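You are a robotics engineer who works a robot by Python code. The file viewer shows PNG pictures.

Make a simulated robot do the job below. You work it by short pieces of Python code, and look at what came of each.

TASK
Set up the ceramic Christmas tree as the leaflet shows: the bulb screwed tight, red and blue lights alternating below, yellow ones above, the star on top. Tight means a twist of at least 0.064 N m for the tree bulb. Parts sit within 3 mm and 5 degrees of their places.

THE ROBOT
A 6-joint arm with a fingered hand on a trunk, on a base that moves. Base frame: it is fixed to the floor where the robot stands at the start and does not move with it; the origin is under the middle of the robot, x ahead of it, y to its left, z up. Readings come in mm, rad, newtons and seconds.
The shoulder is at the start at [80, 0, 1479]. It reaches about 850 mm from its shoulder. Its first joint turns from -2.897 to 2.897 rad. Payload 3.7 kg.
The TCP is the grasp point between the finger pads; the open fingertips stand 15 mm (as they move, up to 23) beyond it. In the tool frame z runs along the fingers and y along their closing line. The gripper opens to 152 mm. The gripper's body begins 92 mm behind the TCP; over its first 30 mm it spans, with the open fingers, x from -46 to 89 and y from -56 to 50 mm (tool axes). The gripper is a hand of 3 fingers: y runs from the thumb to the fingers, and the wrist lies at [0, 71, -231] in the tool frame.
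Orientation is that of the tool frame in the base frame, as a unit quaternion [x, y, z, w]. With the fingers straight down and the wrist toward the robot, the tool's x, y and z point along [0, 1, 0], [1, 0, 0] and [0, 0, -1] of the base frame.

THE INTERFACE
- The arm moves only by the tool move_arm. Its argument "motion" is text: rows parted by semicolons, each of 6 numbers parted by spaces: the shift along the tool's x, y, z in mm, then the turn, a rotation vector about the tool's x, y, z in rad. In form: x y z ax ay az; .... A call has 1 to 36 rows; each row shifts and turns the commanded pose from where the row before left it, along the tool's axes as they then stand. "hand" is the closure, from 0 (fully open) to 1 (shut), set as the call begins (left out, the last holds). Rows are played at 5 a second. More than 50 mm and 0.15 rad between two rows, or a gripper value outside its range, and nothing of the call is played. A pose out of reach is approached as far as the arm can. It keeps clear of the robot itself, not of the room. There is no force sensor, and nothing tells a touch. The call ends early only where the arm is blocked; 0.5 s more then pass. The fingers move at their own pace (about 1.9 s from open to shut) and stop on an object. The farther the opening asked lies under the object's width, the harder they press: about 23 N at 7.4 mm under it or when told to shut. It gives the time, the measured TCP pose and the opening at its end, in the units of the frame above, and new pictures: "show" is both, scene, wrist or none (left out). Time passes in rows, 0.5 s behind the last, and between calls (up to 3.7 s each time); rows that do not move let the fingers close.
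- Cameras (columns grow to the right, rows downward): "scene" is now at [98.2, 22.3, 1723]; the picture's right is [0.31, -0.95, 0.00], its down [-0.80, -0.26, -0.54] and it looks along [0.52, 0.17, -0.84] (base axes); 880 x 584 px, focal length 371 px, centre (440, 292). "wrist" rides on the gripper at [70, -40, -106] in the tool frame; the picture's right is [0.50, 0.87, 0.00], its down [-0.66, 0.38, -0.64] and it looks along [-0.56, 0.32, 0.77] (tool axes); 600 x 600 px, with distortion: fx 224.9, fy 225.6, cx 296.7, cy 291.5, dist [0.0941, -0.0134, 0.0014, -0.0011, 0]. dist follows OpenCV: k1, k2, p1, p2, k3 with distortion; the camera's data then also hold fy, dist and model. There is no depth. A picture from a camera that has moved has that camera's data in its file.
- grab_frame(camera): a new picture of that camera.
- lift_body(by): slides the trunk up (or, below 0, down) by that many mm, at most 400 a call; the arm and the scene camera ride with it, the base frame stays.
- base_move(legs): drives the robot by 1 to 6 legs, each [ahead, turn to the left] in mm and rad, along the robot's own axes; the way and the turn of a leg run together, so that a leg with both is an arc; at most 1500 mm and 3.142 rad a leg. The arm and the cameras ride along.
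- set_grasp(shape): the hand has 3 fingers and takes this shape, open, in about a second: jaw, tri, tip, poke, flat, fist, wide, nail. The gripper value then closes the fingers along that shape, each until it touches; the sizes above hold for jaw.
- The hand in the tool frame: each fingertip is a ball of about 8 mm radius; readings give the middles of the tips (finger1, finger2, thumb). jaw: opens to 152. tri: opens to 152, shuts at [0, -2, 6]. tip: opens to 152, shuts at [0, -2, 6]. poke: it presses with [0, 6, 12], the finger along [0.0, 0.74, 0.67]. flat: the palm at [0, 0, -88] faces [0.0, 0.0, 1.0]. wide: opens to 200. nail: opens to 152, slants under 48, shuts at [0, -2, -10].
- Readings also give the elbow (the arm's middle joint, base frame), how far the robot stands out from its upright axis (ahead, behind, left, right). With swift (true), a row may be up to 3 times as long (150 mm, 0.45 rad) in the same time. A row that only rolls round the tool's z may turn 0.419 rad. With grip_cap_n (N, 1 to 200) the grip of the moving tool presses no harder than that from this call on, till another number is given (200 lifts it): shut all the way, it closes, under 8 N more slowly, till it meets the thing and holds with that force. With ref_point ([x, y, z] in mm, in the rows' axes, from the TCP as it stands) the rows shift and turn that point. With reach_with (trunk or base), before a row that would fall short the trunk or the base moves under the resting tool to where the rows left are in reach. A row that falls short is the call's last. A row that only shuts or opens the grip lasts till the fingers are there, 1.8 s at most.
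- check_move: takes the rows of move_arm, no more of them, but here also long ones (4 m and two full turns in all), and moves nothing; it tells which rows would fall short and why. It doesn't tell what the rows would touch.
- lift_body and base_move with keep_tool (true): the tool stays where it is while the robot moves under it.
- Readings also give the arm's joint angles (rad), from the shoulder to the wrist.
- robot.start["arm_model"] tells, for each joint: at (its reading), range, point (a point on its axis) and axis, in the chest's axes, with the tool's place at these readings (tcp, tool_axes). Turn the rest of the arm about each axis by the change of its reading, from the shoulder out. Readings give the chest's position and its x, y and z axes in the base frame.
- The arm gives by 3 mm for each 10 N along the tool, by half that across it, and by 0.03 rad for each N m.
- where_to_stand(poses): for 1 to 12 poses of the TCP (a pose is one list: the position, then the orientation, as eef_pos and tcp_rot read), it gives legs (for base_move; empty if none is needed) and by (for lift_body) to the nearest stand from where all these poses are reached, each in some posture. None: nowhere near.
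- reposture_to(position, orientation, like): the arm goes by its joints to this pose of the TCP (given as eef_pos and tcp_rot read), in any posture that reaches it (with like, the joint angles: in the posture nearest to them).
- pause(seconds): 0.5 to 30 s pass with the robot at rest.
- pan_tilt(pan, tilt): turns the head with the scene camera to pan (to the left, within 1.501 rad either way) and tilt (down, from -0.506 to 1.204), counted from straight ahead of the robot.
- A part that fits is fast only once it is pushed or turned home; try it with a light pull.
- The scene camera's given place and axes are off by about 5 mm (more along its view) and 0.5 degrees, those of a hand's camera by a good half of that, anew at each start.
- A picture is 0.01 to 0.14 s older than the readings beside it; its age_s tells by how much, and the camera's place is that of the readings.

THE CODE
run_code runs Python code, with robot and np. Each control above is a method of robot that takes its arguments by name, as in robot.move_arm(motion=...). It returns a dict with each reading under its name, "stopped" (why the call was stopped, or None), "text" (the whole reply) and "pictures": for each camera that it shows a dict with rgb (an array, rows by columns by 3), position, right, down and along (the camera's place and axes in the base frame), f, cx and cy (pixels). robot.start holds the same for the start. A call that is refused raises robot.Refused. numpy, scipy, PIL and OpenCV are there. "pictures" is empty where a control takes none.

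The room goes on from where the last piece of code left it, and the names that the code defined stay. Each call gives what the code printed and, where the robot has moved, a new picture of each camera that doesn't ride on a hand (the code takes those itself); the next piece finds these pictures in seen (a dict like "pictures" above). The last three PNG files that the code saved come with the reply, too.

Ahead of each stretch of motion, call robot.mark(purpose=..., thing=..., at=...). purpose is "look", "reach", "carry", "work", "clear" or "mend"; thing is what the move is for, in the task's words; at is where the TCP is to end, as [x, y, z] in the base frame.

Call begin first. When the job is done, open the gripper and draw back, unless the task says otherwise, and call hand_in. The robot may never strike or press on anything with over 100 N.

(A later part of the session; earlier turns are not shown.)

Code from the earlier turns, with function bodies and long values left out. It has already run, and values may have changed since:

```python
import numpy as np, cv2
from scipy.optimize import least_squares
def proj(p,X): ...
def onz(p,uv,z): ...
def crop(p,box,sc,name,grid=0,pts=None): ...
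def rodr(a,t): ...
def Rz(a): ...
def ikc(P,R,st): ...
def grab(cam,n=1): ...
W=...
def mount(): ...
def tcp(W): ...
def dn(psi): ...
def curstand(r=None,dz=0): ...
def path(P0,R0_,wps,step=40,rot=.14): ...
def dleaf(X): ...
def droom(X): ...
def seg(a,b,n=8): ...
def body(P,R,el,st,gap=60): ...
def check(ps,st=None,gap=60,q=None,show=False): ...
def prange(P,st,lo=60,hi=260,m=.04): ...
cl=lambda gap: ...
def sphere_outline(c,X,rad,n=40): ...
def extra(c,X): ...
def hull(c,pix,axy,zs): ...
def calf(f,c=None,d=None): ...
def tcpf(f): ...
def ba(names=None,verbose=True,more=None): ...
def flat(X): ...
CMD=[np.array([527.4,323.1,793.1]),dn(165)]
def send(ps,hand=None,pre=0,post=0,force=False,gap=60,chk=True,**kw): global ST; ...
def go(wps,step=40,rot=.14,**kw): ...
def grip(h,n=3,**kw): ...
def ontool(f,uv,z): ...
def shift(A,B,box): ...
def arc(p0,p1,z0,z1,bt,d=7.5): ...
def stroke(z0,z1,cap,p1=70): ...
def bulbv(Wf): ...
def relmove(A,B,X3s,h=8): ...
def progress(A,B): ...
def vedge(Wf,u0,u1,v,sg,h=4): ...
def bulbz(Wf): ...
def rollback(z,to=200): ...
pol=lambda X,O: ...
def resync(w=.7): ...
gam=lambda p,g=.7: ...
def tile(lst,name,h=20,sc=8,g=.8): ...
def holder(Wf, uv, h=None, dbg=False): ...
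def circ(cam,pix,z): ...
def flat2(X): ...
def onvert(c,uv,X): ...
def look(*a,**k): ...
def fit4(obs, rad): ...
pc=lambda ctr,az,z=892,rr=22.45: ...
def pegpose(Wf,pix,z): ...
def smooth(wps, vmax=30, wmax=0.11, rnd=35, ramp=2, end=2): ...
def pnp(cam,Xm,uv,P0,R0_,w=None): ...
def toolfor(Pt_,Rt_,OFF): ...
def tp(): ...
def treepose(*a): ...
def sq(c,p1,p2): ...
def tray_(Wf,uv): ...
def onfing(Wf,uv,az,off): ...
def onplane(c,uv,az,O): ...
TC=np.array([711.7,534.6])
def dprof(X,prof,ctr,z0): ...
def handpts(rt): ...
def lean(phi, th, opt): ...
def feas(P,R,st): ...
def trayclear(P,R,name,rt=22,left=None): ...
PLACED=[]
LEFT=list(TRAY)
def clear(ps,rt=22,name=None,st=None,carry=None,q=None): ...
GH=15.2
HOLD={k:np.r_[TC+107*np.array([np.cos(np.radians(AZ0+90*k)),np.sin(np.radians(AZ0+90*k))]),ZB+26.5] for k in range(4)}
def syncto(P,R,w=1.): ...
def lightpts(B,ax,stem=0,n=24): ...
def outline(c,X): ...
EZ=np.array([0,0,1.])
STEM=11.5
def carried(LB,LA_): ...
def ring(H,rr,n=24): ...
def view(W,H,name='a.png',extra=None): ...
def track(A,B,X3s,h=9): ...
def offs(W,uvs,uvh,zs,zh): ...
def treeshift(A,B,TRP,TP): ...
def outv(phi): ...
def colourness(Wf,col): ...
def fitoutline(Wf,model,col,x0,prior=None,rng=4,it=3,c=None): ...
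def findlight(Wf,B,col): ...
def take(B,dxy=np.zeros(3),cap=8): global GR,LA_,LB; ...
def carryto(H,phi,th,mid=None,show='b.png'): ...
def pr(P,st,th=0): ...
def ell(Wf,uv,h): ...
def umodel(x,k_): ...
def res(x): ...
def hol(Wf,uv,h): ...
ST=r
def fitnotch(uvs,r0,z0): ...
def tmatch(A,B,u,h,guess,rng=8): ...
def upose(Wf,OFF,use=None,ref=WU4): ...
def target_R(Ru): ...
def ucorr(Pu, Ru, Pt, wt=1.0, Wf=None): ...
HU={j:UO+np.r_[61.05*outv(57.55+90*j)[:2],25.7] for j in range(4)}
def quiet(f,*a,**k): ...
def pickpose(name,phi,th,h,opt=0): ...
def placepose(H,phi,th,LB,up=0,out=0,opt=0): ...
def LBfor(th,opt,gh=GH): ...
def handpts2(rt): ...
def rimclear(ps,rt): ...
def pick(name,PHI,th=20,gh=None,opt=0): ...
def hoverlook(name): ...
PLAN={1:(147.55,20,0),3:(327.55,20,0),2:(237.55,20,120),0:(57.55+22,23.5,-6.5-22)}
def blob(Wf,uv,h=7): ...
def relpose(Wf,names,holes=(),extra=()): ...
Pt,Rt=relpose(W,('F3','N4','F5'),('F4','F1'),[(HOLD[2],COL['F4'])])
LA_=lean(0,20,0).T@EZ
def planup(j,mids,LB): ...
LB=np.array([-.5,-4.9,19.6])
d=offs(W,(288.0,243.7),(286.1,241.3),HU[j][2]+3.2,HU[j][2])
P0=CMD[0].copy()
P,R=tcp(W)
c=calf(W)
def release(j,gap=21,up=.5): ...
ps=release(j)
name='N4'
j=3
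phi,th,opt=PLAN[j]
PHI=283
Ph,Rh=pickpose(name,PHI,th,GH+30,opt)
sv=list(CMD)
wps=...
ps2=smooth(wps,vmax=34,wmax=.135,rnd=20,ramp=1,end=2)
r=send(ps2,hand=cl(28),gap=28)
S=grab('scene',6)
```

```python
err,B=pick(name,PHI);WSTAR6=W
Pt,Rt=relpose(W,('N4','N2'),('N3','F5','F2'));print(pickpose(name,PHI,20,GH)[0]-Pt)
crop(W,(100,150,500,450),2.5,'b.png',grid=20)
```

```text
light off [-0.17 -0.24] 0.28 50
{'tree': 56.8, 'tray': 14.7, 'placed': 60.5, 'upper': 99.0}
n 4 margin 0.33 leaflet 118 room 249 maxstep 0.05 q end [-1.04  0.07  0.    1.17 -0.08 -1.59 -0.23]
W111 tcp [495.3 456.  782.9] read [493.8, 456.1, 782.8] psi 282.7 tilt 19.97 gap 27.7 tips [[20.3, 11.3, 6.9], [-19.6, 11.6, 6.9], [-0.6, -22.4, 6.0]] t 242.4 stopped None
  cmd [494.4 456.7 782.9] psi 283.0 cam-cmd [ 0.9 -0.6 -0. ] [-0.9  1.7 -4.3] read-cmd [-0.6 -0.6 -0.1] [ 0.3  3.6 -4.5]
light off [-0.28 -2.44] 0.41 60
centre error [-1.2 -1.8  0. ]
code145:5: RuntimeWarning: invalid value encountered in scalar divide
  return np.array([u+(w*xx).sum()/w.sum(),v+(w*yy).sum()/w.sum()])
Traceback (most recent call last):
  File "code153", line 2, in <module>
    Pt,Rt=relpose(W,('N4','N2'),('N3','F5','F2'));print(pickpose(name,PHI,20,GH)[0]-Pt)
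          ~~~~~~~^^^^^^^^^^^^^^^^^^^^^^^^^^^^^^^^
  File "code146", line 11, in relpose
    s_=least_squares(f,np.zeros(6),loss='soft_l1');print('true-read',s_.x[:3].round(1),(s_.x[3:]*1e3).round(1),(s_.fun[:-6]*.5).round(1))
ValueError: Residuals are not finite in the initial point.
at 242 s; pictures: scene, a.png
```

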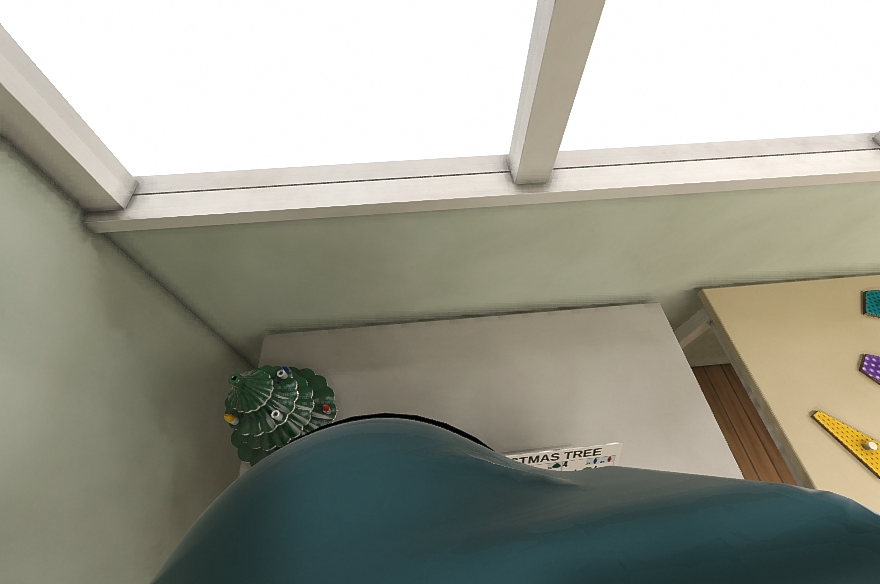

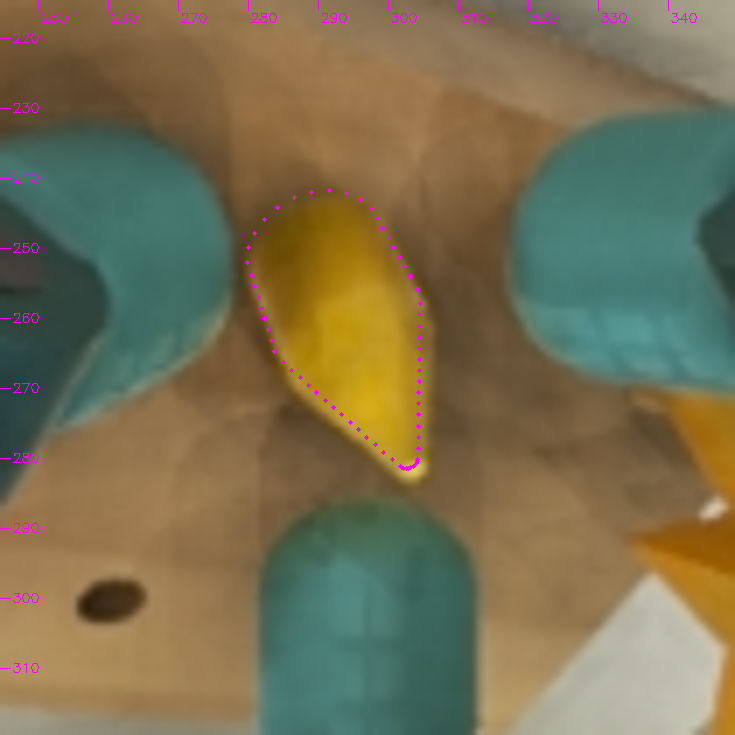

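```python
r=go([(CMD[0]+[-.8,-1.1,0],CMD[1])],hand=1.0,post=3,grip_cap_n=8,gap=20);look(r,save=None,n=5)
crop(gam(W,.9),(245,215,350,320),7,'a.png',grid=10)
LB=np.array([-.5,-5.1,20.0])
def planup(j,mids,LB,first=60,out1=40,hi=22):
    phi,th,opt=PLAN[j];P1,R1=CMD[0].copy(),CMD[1].copy();ph0=57.55+90*j
    pp=lambda up,out:(lambda p:(p[0]+out*outv(ph0),p[1]))(placepose(HU[j],phi,th,LB,up,0,opt))
    ps=path(P1,R1,[(P1+[0,0,16],R1,8)]);sv=list(CMD);CMD[0],CMD[1]=ps[-1]
    wps=[(P1+[0,0,first],R1)]+mids+([pp(STEM+hi,out1)] if out1 else [])+[pp(STEM+hi-2,4),pp(STEM+10,1.5)]
    ps2=smooth(wps,vmax=34,wmax=.125,rnd=16,ramp=1,end=2);CMD[0],CMD[1]=sv
    m=clear(ps2[1:],rt=12.5,carry=carried(LB,LA_),name=name);q=check(ps+ps2,gap=12,show=True);return ps+ps2,m
pl,m=planup(3,[(np.array([570,440,890.]),lean(315,22,0)),(np.array([680,425,950.]),lean(332,22,0)),(np.array([760,455,1005.]),lean(332,21,0))],LB,first=50,out1=0,hi=20)
```

```text
n 1 margin 0.42 leaflet 117 room 251 maxstep 0.00 q end [-1.05  0.07  0.    1.18 -0.08 -1.59 -0.23]
W112 tcp [493.7 456.3 783. ] read [493.1, 455.1, 782.2] psi 282.8 tilt 19.89 gap 9.2 tips [[9.7, 5.5, 6.7], [-10.4, 5.4, 6.0], [-0.1, -12.2, 5.5]] t 243.7 stopped None
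  cmd [493.6 455.6 782.9] psi 283.0 cam-cmd [0.1 0.7 0.1] [-1.9  0.  -3.2] read-cmd [-0.5 -0.5 -0.7] [-1.5  2.7 -0.6]
{'tree': 45.9, 'tray': 32.4, 'placed': 63.2, 'upper': 7.2}
[494. 456. 791.] 283 [-1.05  0.06  0.    1.23 -0.08 -1.62 -0.23] 0.38 [ 492.  202. 1139.] 118
[494. 456. 799.] 283 [-1.05  0.05  0.    1.27 -0.08 -1.66 -0.24] 0.35 [ 492.  199. 1139.] 118
[494. 456. 815.] 283 [-1.05  0.03  0.    1.36 -0.08 -1.73 -0.24] 0.28 [ 492.  193. 1138.] 120
[501. 454. 838.] 286 [-1.02  0.    0.    1.48 -0.11 -1.81 -0.33] 0.2 [ 493.  184. 1137.] 120
[517. 451. 850.] 293 [-0.95 -0.01  0.    1.54 -0.17 -1.83 -0.52] 0.18 [ 495.  179. 1136.] 118
[533. 448. 862.] 299 [-0.89 -0.02  0.    1.6  -0.21 -1.83 -0.72] 0.17 [ 496.  175. 1136.] 114
[549. 444. 874.] 306 [-0.82 -0.03  0.    1.65 -0.25 -1.83 -0.91] 0.18 [ 498.  174. 1136.] 98
[566. 441. 887.] 313 [-0.76 -0.02  0.    1.69 -0.28 -1.82 -1.11] 0.19 [ 500.  175. 1136.] 85
[590. 437. 901.] 318 [-0.67 -0.    0.    1.72 -0.31 -1.82 -1.29] 0.19 [ 504.  179. 1137.] 76
[618. 433. 916.] 322 [-0.58  0.03  0.    1.75 -0.32 -1.82 -1.47] 0.19 [ 512.  187. 1138.] 77
[646. 430. 932.] 327 [-0.5   0.07  0.    1.76 -0.32 -1.82 -1.64] 0.19 [ 523.  197. 1140.] 93
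[674. 427. 947.] 331 [-0.42  0.12  0.    1.75 -0.32 -1.82 -1.79] 0.19 [ 536.  208. 1143.] 99
[700. 433. 964.] 332 [-0.37  0.19  0.    1.73 -0.32 -1.83 -1.87] 0.17 [ 554.  224. 1149.] 97
[725. 442. 981.] 332 [-0.34  0.26  0.    1.68 -0.33 -1.86 -1.91] 0.15 [ 573.  241. 1158.] 100
[750. 452. 998.] 332 [-0.32  0.35  0.    1.63 -0.33 -1.87 -1.94] 0.14 [ 592.  257. 1169.] 110
[ 764.  475. 1007.] 330 [-0.33  0.42  0.    1.53 -0.35 -1.87 -1.89] 0.14 [ 606.  277. 1182.] 126
[ 767.  494. 1008.] 328 [-0.36  0.47  0.    1.46 -0.36 -1.86 -1.83] 0.15 [ 612.  291. 1190.] 138
[ 766.  500. 1002.] 328 [-0.37  0.48  0.    1.42 -0.36 -1.84 -1.8 ] 0.17 [ 611.  293. 1191.] 140
n 18 margin 0.14 leaflet 76 room 107 maxstep 0.19 q end [-0.37  0.48  0.    1.42 -0.36 -1.84 -1.8 ]
at 244 s; pictures: scene, a.png
```

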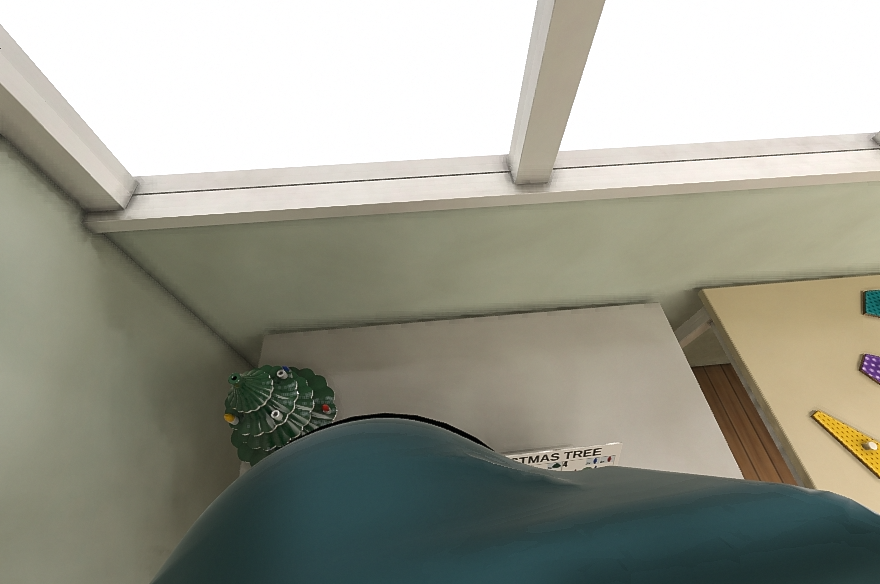

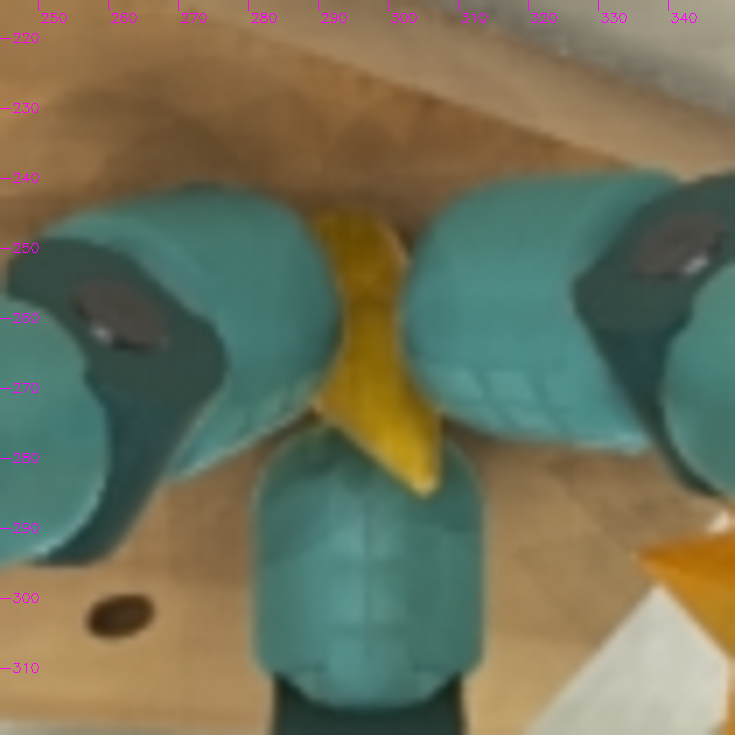

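```python
LEFT.remove(name)
robot.mark(purpose='carry',thing='yellow light',at=placepose(HU[j],phi,th,LB,0,0,opt)[0].tolist())
r=send(pl,gap=12);look(r,save=None,n=5);view(W,HU[j]);P,R=tcp(W);print(P+R@(LB-LA_*STEM)-HU[j])
```

```text
n 18 margin 0.14 leaflet 76 room 107 maxstep 0.19 q end [-0.37  0.48  0.    1.42 -0.36 -1.84 -1.8 ]
W113 tcp [ 767.2  498.7 1002. ] read [767.3, 498.4, 1001.1] psi 327.4 tilt 19.75 gap 8.9 tips [[7.3, 4.8, 5.9], [-9.8, 4.7, 5.1], [-0.4, -9.1, 3.7]] t 247.6 stopped None
  cmd [ 766.   499.5 1002. ] psi 327.6 cam-cmd [ 1.1 -0.9 -0.1] [-3.6 -3.  -2.5] read-cmd [ 1.3 -1.1 -0.9] [-6.3 -2.1 -1.9]
[ 2.502 -1.774  9.915]
at 248 s; pictures: scene, a.png
```

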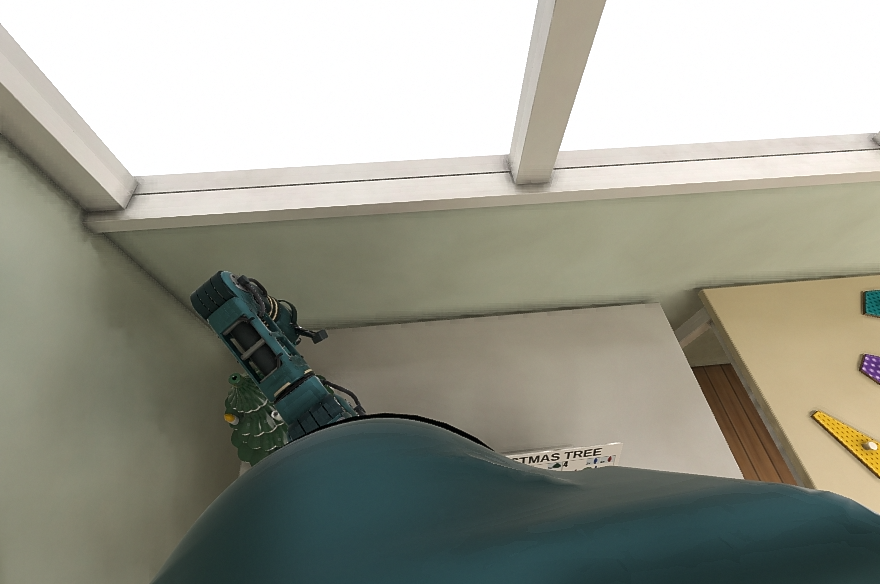

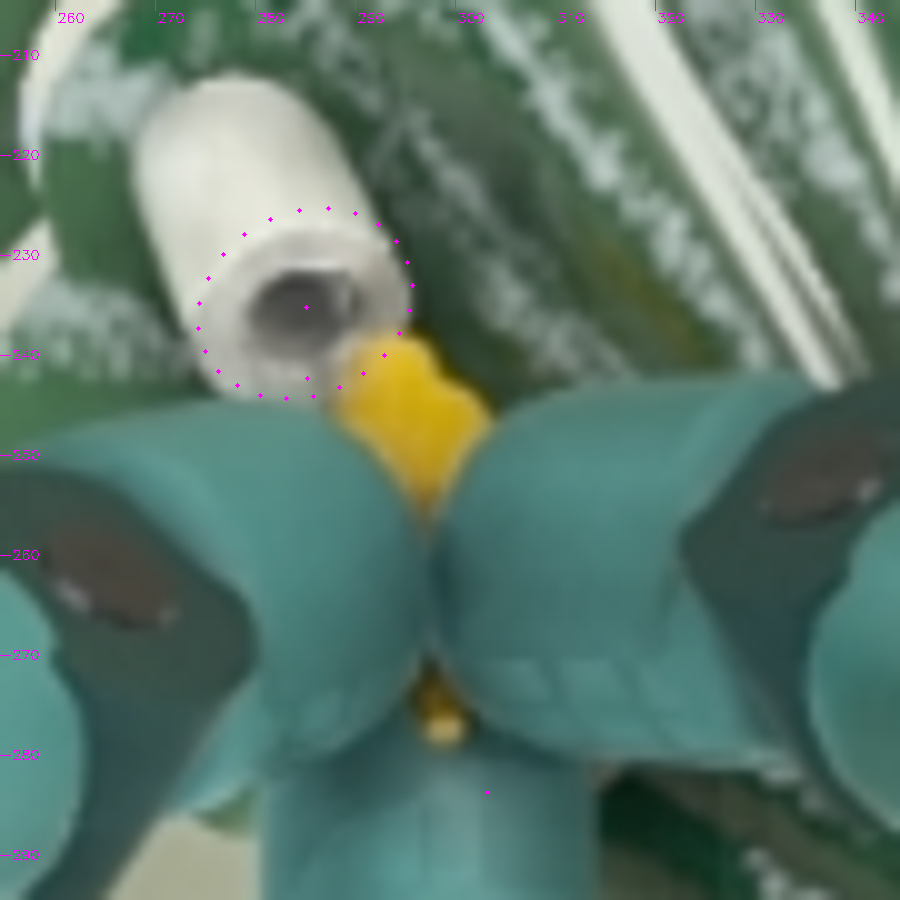

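```python
Wn=grab('wrist',12)
crop(gam(Wn,.8),(270,225,320,290),15,'a.png',grid=5)
print(shift(W,Wn,(286,236,306,256)))
t_,Rm=mount();print(t_)
print(ST['fingertips'])
```

```text
(array([0.01, 0.  ]), 1.0)
[  69.985  -40.167 -106.789]
[[7.3, 4.8, 5.9], [-9.8, 4.7, 5.1], [-0.4, -9.1, 3.7]]
at 248 s; pictures: a.png
```

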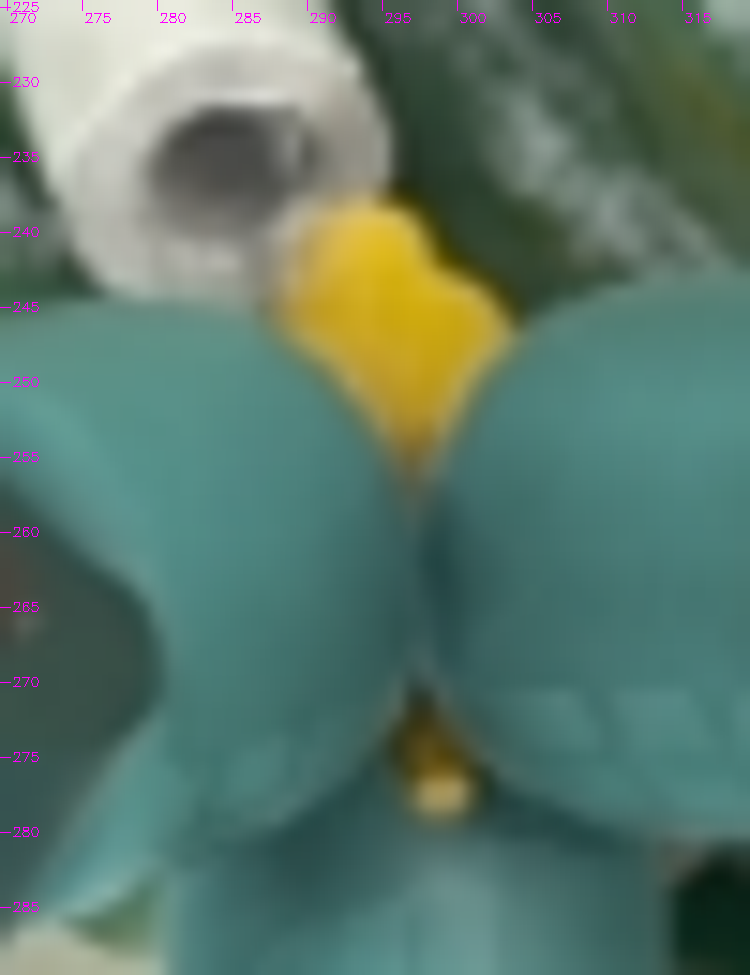

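```python
c=calf(Wn);P,R=tcp(Wn)
def lax(x): a=np.array([x[3],x[4],-1.]);return a/np.linalg.norm(a)
def fitlight(Wf,tip,stem,x0,base=None,cen=(-.3,0)):
    c=calf(Wf);P,R=tcp(Wf)
    def f(x):
        B=x[:3];a=lax(x);T=lambda p:np.ravel(proj(c,P+R@p));g=B+a*(B[2]-8)/-a[2]
        o=[(T(B+a*27.3)-tip)/.4,(T(B-a*STEM)-stem)/.6,(g[:2]-cen)/.7]
        if base is not None: o.append((T(B)-base)/1.2)
        return np.concatenate(o)
    s_=least_squares(f,x0);print(s_.x.round(2),s_.fun.round(1),'sd',np.sqrt(np.diag(np.linalg.inv(s_.jac.T@s_.jac))).round(2));return s_.x[:3],lax(s_.x)
def drawlight(Wf,B,a,name='a.png',H=None,box=(270,225,320,290),sc=15):
    c=calf(Wf);P,R=tcp(Wf);u=np.cross(a,[1,0,0.]);u/=np.linalg.norm(u);v=np.cross(a,u);t=np.linspace(0,2*np.pi,28,endpoint=False)[:,None]
    X=np.vstack([B+a*h+r_*(np.cos(t)*u+np.sin(t)*v) for r_,h in((2.85,-STEM),(6.3,0),(1,27.5))])
    pts=proj(c,P+X@R.T)
    if H is not None: pts=np.vstack([pts,proj(c,ring(H,7.85))])
    crop(gam(Wf,.8),box,sc,name,grid=5,pts=pts)
LB,LA_=fitlight(Wn,(298.8,277.6),(294.3,241.6),[0,-2,29,0,0],(295.5,250.3))
print('axis world',(R@LA_).round(3),'tilt',np.degrees(np.arccos((R@LA_)[2])),'stem-H',P+R@(LB-LA_*STEM)-HU[j])
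drawlight(Wn,LB,LA_)
```

```text
[ 0.28 -1.47 24.92 -0.02  0.1 ] [-0.1 -0.  -0.1 -0.2  0.3  0.4 -0.1  0.5] sd [0.53 0.38 0.97 0.01 0.01]
axis world [ 0.215 -0.109  0.97 ] tilt 13.974021994325978 stem-H [-4.711  1.594  6.851]
at 248 s; pictures: a.png
```

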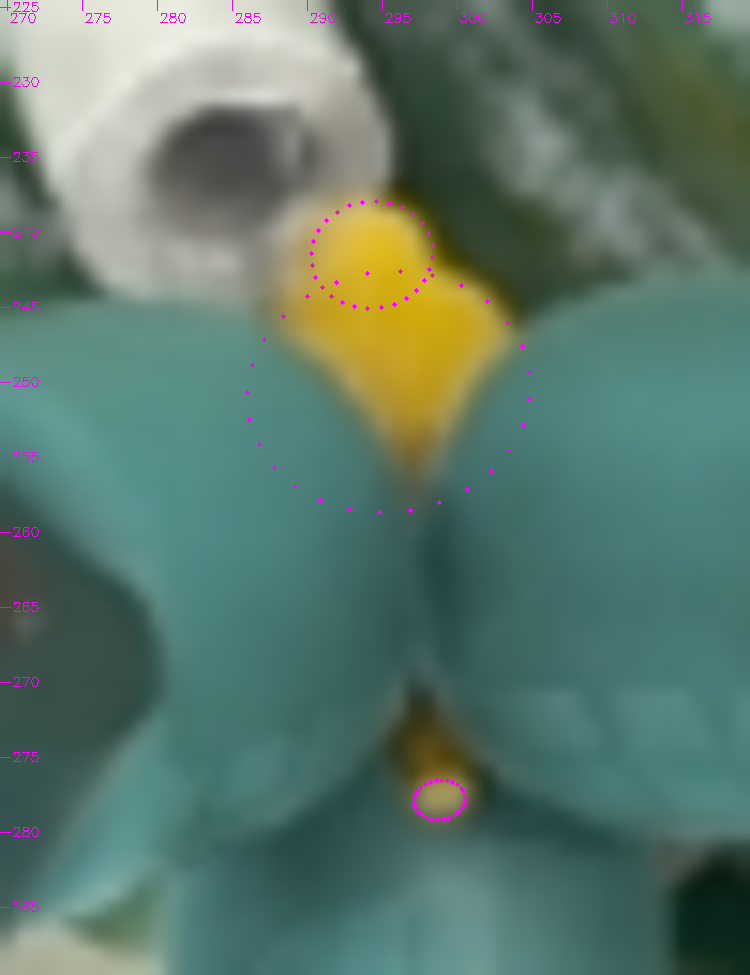

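```python
aw=R@LA_;ax=np.cross(aw,EZ);tl=np.arcsin(np.linalg.norm(ax));ax/=np.linalg.norm(ax)
def uprpose(resid,dph,up,H):
    Rn=Rz(np.radians(dph))@rodr(ax,tl-np.radians(resid))@R;return H+[0,0,up]-Rn@(LB-LA_*STEM),Rn
for resid in(0,3,6):
    for dph in(0,5,10,15):
        pp=[uprpose(resid,dph,u,HU[j]) for u in(6,0,-4,-8,-11.5)]
        print(resid,dph,[ikc(*p_,curstand())[0][0][5].round(2) for p_ in(pp[0],pp[-1])],[rimclear([p_],9.8) for p_ in pp],rimclear(pp,16))
```

```text
0 0 [np.float64(-1.84), np.float64(-1.79)] [7.8, 5.3, 3.9, 2.3, 1.2] 0.1
0 5 [np.float64(-1.79), np.float64(-1.74)] [7.2, 4.5, 3.2, 1.3, -0.3] -1.8
0 10 [np.float64(-1.75), np.float64(-1.7)] [6.5, 3.8, 2.2, 0.1, -1.7] -3.7
0 15 [np.float64(-1.71), np.float64(-1.66)] [5.8, 3.0, 1.1, -1.0, -3.0] -5.5
3 0 [np.float64(-1.84), np.float64(-1.78)] [9.1, 6.8, 5.9, 4.4, 3.4] 2.2
3 5 [np.float64(-1.8), np.float64(-1.74)] [8.6, 6.1, 5.0, 3.3, 2.0] 0.3
3 10 [np.float64(-1.76), np.float64(-1.7)] [8.0, 5.4, 4.0, 2.0, 0.5] -1.6
3 15 [np.float64(-1.72), np.float64(-1.67)] [7.3, 4.6, 3.0, 0.9, -0.9] -3.3
6 0 [np.float64(-1.83), np.float64(-1.78)] [10.4, 8.3, 7.8, 6.5, 5.5] 4.2
6 5 [np.float64(-1.8), np.float64(-1.74)] [10.0, 7.7, 6.9, 5.3, 4.2] 2.4
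6 10 [np.float64(-1.76), np.float64(-1.71)] [9.4, 7.0, 5.8, 4.0, 2.7] 0.6
6 15 [np.float64(-1.72), np.float64(-1.67)] [8.7, 6.2, 4.7, 2.8, 1.2] -1.2
at 248 s; pictures: none, as the robot has not moved
```

```python
Hs=onz(c,(284.6,236.3),HU[j][2]);print(Hs-HU[j])
Pn,Rn=uprpose(2,0,4.5,Hs)
D=Rn@R.T;Pc,Rc=CMD[0]+(Pn-P),D@CMD[1];print(Pn-P)
robot.mark(purpose='mend',thing='yellow light',at=Pn.tolist())
ps=path(*CMD,[(Pc,Rc)],step=4,rot=.075)
ps=[(p_+[0,0,1.0*(i<len(ps)-1)],r_) for i,(p_,r_) in enumerate(ps)]
r=send(ps,gap=10);look(r,save=None,n=8)
drawlight(W,LB,LA_,H=HU[j]);P,R=tcp(W);print(P+R@(LB-LA_*STEM)-HU[j],R@LA_)
```

```text
[0.427 0.876 0.   ]
[-1.551  2.668 -1.081]
n 3 margin 0.17 leaflet 139 room 115 maxstep 0.07 q end [-0.49  0.45  0.    1.45 -0.58 -1.83 -1.75]
W114 tcp [764.7 501.2 999.6] read [764.7, 501.6, 1001.2] psi 327.6 tilt 8.22 gap 8.9 tips [[7.3, 4.8, 5.9], [-9.8, 4.7, 5.1], [-0.4, -9.1, 3.7]] t 248.6 stopped None
  cmd [ 764.5  502.2 1001. ] psi 327.8 cam-cmd [ 0.2 -1.  -1.4] [ 0.1  1.3 -4.8] read-cmd [ 0.2 -0.6  0.2] [-1.1 -0.6 -3.5]
[-0.641  0.844  3.215] [ 0.036 -0.019  0.999]
at 249 s; pictures: scene, a.png
```

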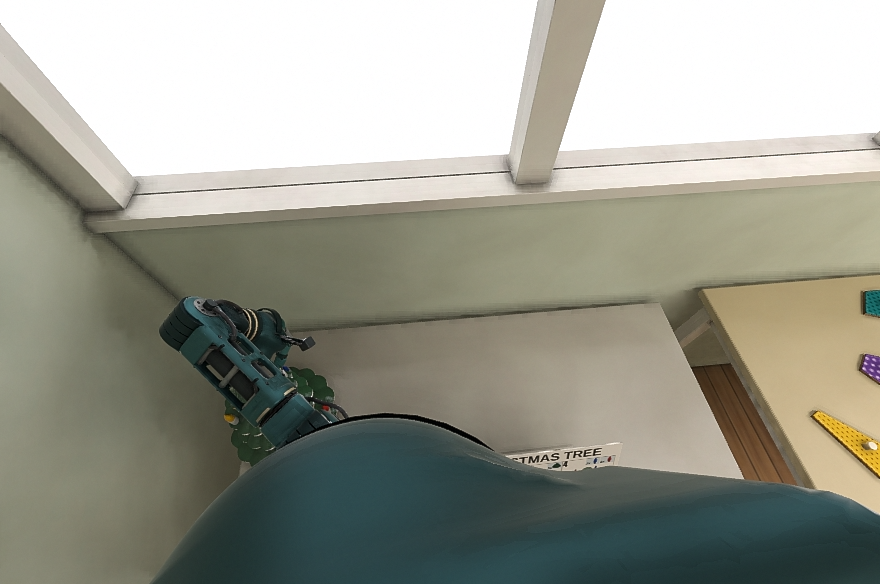

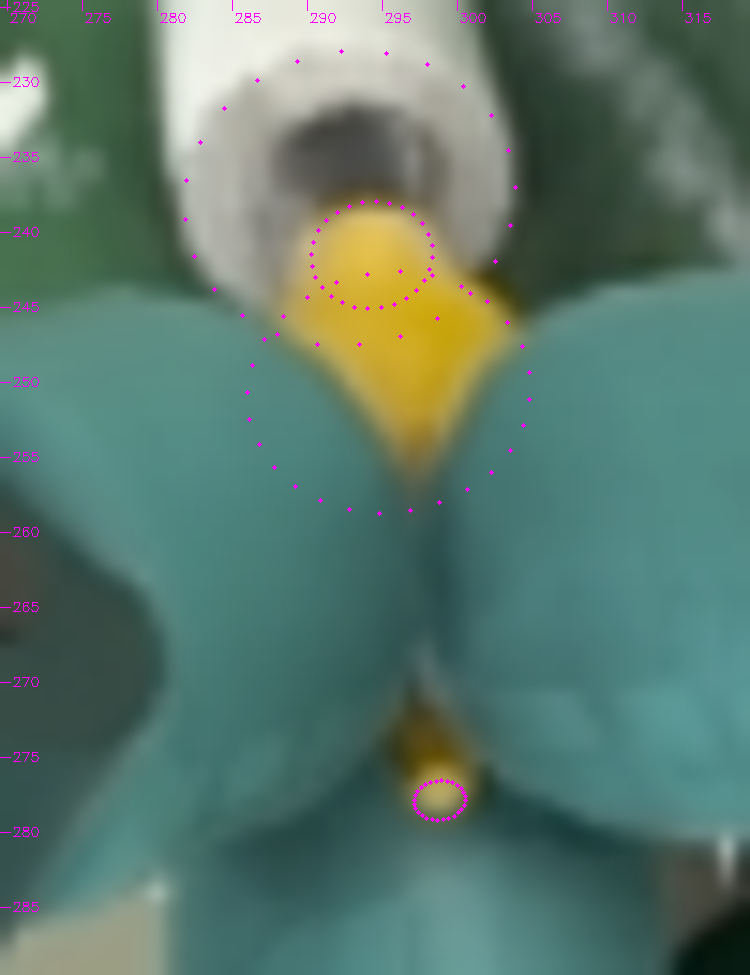

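```python
d=offs(W,(294.1,241.7),(292.8,237.3),HU[j][2]+3.8,HU[j][2]);print(d)
P0=CMD[0].copy()
r=go([(P0+d*.8+[0,0,-2],CMD[1],4),(P0+d*.8+[0,0,-9],CMD[1],3.5)],gap=10)
look(r,save=None,n=8);drawlight(W,LB,LA_,H=HU[j]);P,R=tcp(W);print(P+R@(LB-LA_*STEM)-HU[j])
```

```text
[ 0.471 -1.199  0.   ]
n 3 margin 0.18 leaflet 138 room 130 maxstep 0.01 q end [-0.49  0.45  0.    1.43 -0.57 -1.8  -1.73]
W115 tcp [765.7 500.  991.3] read [765.4, 500.8, 991.1] psi 327.5 tilt 8.23 gap 9.0 tips [[7.3, 4.8, 5.9], [-9.8, 4.7, 5.1], [-0.4, -9.1, 3.7]] t 249.7 stopped None
  cmd [764.9 501.2 992. ] psi 327.8 cam-cmd [ 0.9 -1.2 -0.6] [ 0.4  1.2 -5. ] read-cmd [ 0.5 -0.4 -0.9] [-0.3  2.1 -3.4]
[ 0.38  -0.301 -5.056]
at 250 s; pictures: scene, a.png
```

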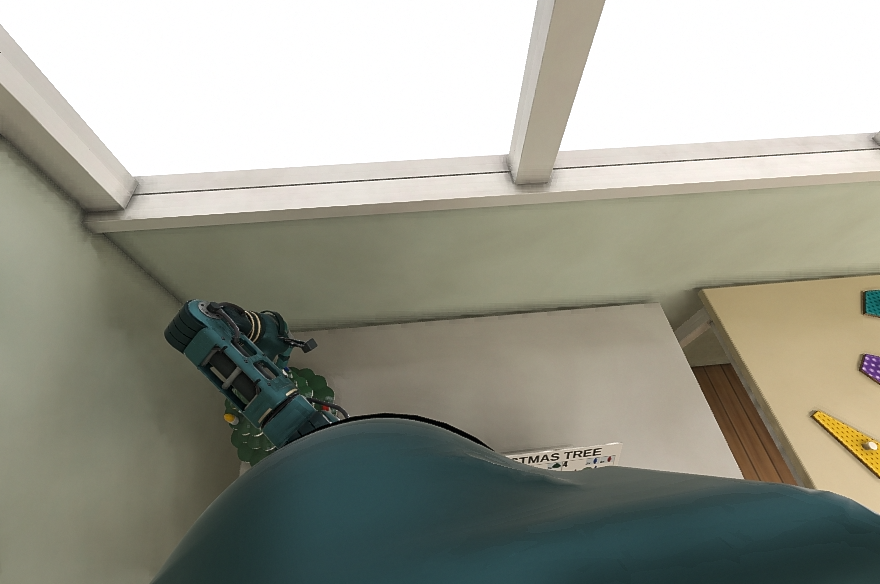

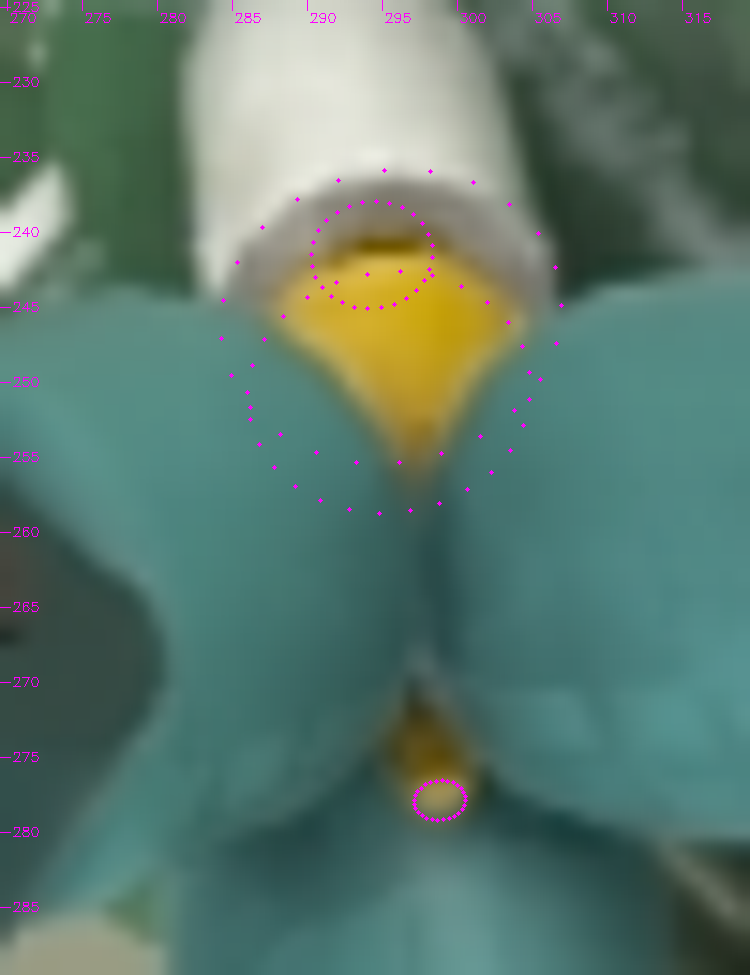

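```python
r=go([(CMD[0]+[0,0,-5.2],CMD[1],3)],gap=10);look(r,save=None,n=5);drawlight(W,LB,LA_,'b.png',H=HU[j])
ps=release(j,gap=17,up=.3)
```

```text
n 2 margin 0.21 leaflet 137 room 131 maxstep 0.01 q end [-0.49  0.45  0.    1.41 -0.57 -1.79 -1.72]
W116 tcp [764.4 500.5 985.8] read [764.4, 501.4, 986.6] psi 327.7 tilt 8.32 gap 9.0 tips [[7.3, 4.8, 5.9], [-8.2, 5.4, 4.2], [-0.4, -9.1, 3.7]] t 250.6 stopped None
  cmd [764.9 501.2 986.8] psi 327.8 cam-cmd [-0.5 -0.8 -1. ] [ 2.   1.8 -2.9] read-cmd [-0.5  0.2 -0.2] [-0.3  2.1 -3.4]
n 1 margin 0.22 leaflet 137 room 131 maxstep 0.01 q end [-0.49  0.45  0.    1.41 -0.57 -1.79 -1.72]
W117 tcp [765.3 500.4 986.7] read [765.3, 499.0, 986.7] psi 327.6 tilt 8.27 gap 16.2 tips [[14.4, 7.5, 6.5], [-14.0, 8.0, 6.3], [0.5, -16.1, 5.8]] t 252.0 stopped None
  cmd [765.3 501.  987.1] psi 327.8 cam-cmd [ 0.  -0.6 -0.4] [ 0.9  1.6 -4.2] read-cmd [ 0.  -2.  -0.4] [-0.3  2.1 -3.4]
at 252 s; pictures: scene, b.png, a.png
```

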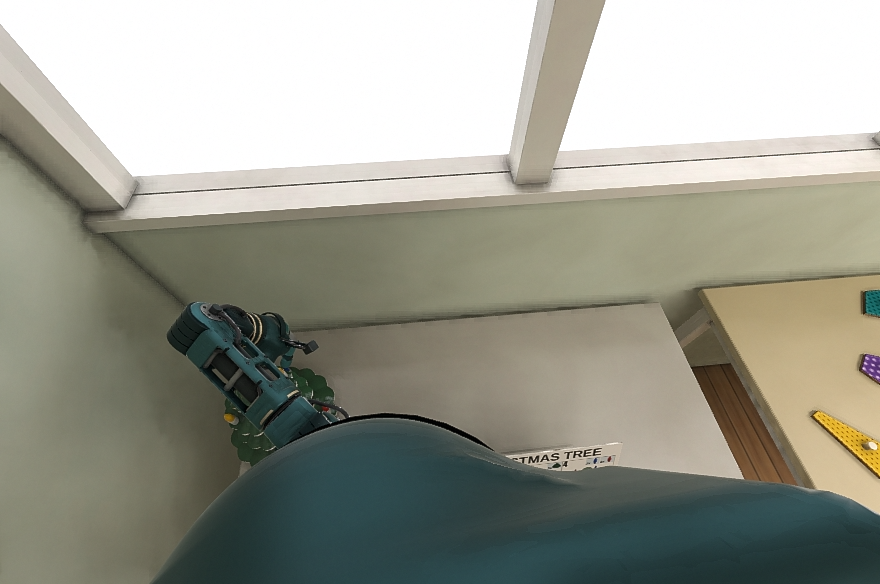

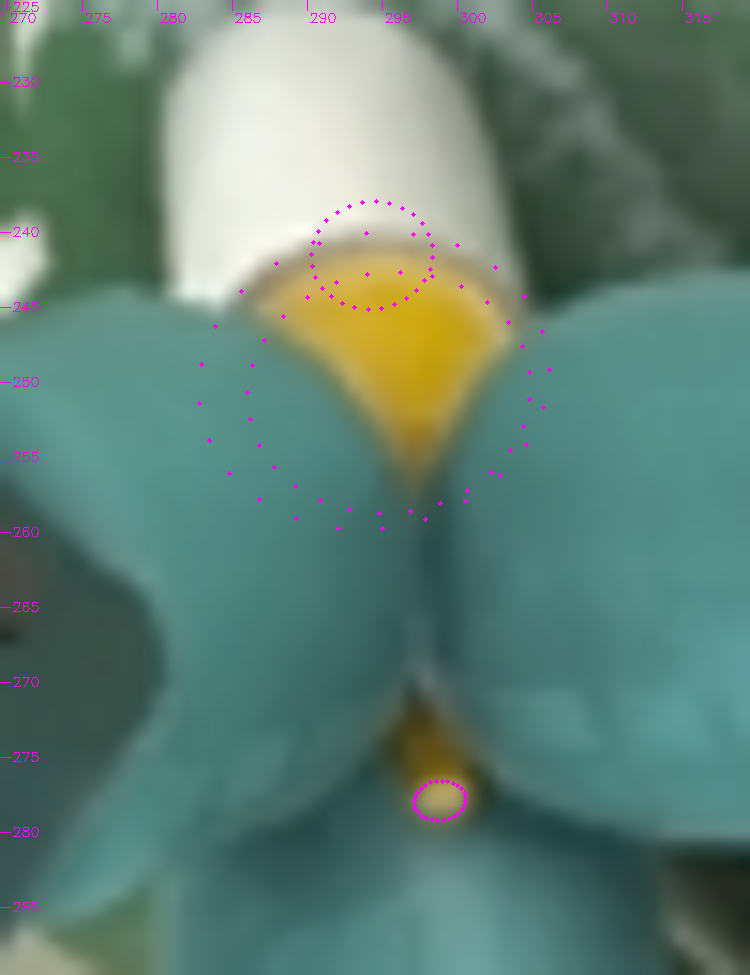

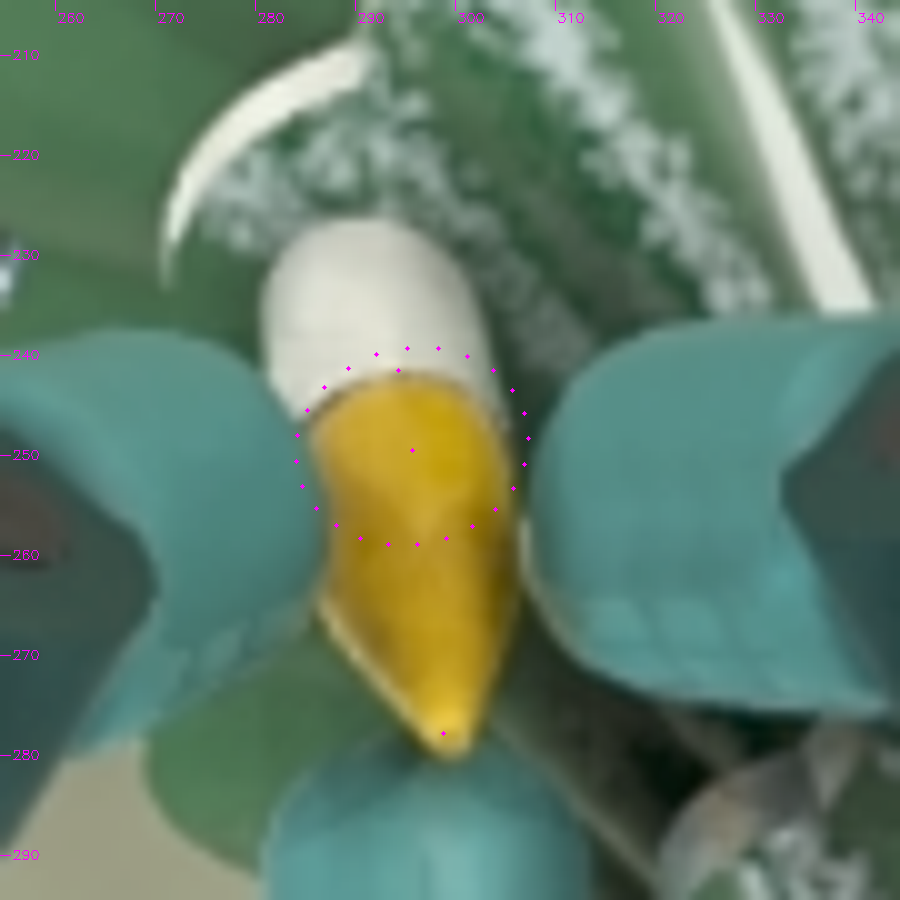

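```python
st=curstand();out=[];ph=57.55
for th_,gh_ in((6,19),(10,19),(14,17),(14,13),(18,13.5),(20,13.7),(23,13.9)):
    rt_=min(13.2,12.2-(gh_-15.2)*.343);best=[]
    for lam in(0,15,30):
        for dph in(-9,-7.5,-6):
            o=dph-lam;L=LBfor(th_,o,gh_);f=[feas(*placepose(HU[0],ph+lam,th_,L,u,0,o),st) for u in(0,30)]
            if all(f):
                mg=float(min(f[0][0][0],f[1][0][0]))
                if mg>.035:
                    pp=[placepose(HU[0],ph+lam,th_,L,u,0,o) for u in(0,3,6,10,15,20)]
                    best.append((rimclear(pp,rt_),rimclear(pp[1:],rt_),rimclear(pp[1:],rt_+4),lam,dph,mg))
    print(th_,gh_,sorted(best)[::-1][:3])
print('H2',[(gh_,rimclear([placepose(HU[2],237.55,20,LBfor(20,120,gh_),u,0,120) for u in(0,3,6,10,15,20)],12.7)) for gh_ in(15.2,13.7)])
name='F3';j=2;phi,th,opt=PLAN[j];PSI=322;PHI=PSI-opt
Ph,Rh=pickpose(name,PHI,th,GH+30,opt)
sv=list(CMD);CMD[0],CMD[1]=ps[-1]
wps=[(ps[-1][0]+[4,-36,2],lean(325,10,8)),(np.array([690,428,955.]),lean(290,12,48)),(np.array([600,420,880.]),lean(240,16,90)),(Ph+[6,0,28],lean(PHI+4,20,opt-2)),(Ph,Rh)]
ps2=smooth(wps,vmax=34,wmax=.13,rnd=20,ramp=1,end=2);CMD[0],CMD[1]=sv
m=clear(ps2,rt=22,name=name);check(ps+ps2,show=True,gap=28)
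```

```text
6 19 [(-1.6, -0.3, -1.8, 15, -7.5, 0.05), (-1.7, -0.3, -1.8, 30, -7.5, 0.06), (-1.7, -0.4, -1.9, 0, -7.5, 0.05)]
10 19 [(-0.5, 0.8, -0.8, 30, -7.5, 0.06), (-0.5, 0.7, -0.9, 15, -7.5, 0.05), (-0.7, 0.5, -1.1, 0, -7.5, 0.04)]
14 17 [(-0.4, 0.7, -0.8, 30, -7.5, 0.06), (-0.4, 0.6, -0.8, 15, -7.5, 0.05), (-0.5, 0.4, -1.1, 0, -7.5, 0.04)]
14 13 [(-1.7, -1.1, -2.1, 0, -7.5, 0.04), (-1.8, -1.1, -2.2, 15, -7.5, 0.05), (-2.1, -1.2, -2.4, 30, -7.5, 0.06)]
18 13.5 [(-0.2, 0.5, -0.8, 30, -6, 0.04), (-0.4, 0.2, -1.1, 15, -7.5, 0.05), (-0.5, 0.0, -1.1, 0, -7.5, 0.04)]
20 13.7 [(0.4, 1.1, -0.2, 30, -6, 0.04), (0.2, 0.8, -0.6, 15, -7.5, 0.05), (0.1, 0.6, -0.7, 0, -7.5, 0.04)]
23 13.9 [(1.4, 2.0, 0.5, 30, -6, 0.05), (1.1, 1.7, 0.1, 15, -7.5, 0.06), (1.0, 1.3, -0.0, 0, -7.5, 0.04)]
H2 [(15.2, 2.8), (13.7, 2.8)]
{'tree': 43.2, 'tray': 34.3, 'placed': 16.6, 'upper': 6.8}
[766. 501. 992.] 328 [-0.49  0.45  0.    1.43 -0.57 -1.8  -1.73] 0.2 [ 589.  299. 1186.] 137
[766. 500. 997.] 328 [-0.48  0.45  0.    1.44 -0.58 -1.82 -1.74] 0.19 [ 590.  299. 1186.] 138
[ 770.  498. 1015.] 328 [-0.48  0.46  0.    1.49 -0.58 -1.86 -1.79] 0.14 [ 593.  301. 1188.] 141
[ 771.  482. 1016.] 330 [-0.44  0.42  0.    1.56 -0.56 -1.86 -1.86] 0.15 [ 592.  288. 1181.] 130
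[ 762.  459. 1009.] 334 [-0.42  0.33  0.    1.68 -0.53 -1.83 -1.93] 0.18 [ 579.  263. 1167.] 111
[738. 448. 990.] 336 [-0.45  0.22  0.    1.77 -0.53 -1.78 -1.89] 0.22 [ 554.  237. 1153.] 100
[712. 437. 972.] 337 [-0.49  0.11  0.    1.84 -0.53 -1.72 -1.83] 0.29 [ 531.  210. 1143.] 101
[687. 429. 952.] 338 [-0.56  0.01  0.    1.88 -0.55 -1.66 -1.74] 0.35 [ 511.  183. 1137.] 110
[661. 425. 931.] 336 [-0.67 -0.06  0.    1.87 -0.61 -1.63 -1.56] 0.37 [ 498.  162. 1135.] 88
[636. 423. 910.] 334 [-0.8  -0.1   0.    1.82 -0.68 -1.63 -1.35] 0.37 [ 491.  148. 1135.] 66
[610. 421. 888.] 331 [-0.94 -0.13  0.    1.74 -0.73 -1.66 -1.14] 0.35 [ 491.  140. 1135.] 61
[585. 422. 867.] 327 [-1.11 -0.09  0.    1.6  -0.77 -1.74 -0.9 ] 0.27 [ 491.  153. 1135.] 71
[563. 425. 843.] 323 [-1.24  0.    0.    1.37 -0.77 -1.82 -0.68] 0.18 [ 485.  184. 1137.] 88
[554. 425. 824.] 321 [-1.28  0.06  0.    1.2  -0.74 -1.82 -0.56] 0.19 [ 479.  204. 1140.] 95
[551. 425. 813.] 320 [-1.29  0.09  0.    1.12 -0.72 -1.79 -0.51] 0.22 [ 477.  213. 1142.] 97
n 15 margin 0.14 leaflet 61 room 125 maxstep 0.23 q end [-1.29  0.09  0.    1.12 -0.72 -1.79 -0.51]
at 252 s; pictures: none, as the robot has not moved
```

```python
send(ps,gap=17)
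robot.mark(purpose='reach',thing='yellow light',at=Ph.tolist())
r=send(ps2,hand=cl(27),gap=28);look(r,save='b.png',n=6);hoverlook(name);WJ1=W
print(proj(calf(W),[np.r_[TC+35*outv(215)[:2],931]]),W['position'])
```

```text
n 3 margin 0.14 leaflet 137 room 126 maxstep 0.05 q end [-0.48  0.46  0.    1.49 -0.58 -1.86 -1.79]
n 12 margin 0.15 leaflet 61 room 125 maxstep 0.23 q end [-1.29  0.09  0.    1.12 -0.72 -1.79 -0.51]
W118 tcp [552.2 424.9 812.1] read [552.5, 424.8, 813.7] psi 320.3 tilt 20.14 gap 27.4 tips [[19.3, 10.9, 5.9], [-19.0, 11.6, 5.5], [-0.4, -22.1, 5.7]] t 255.9 stopped None
  cmd [551.5 425.5 812.9] psi 320.5 cam-cmd [ 0.7 -0.6 -0.9] [ 1.6 -2.  -2.6] read-cmd [ 1.  -0.7  0.8] [ 2.  -3.1 -1.1]
light off [-0.97  0.34] 0.27 52
[ 82.854 472.858] [508.8 332.2 898.3]
at 256 s; pictures: scene, b.png, a.png
```

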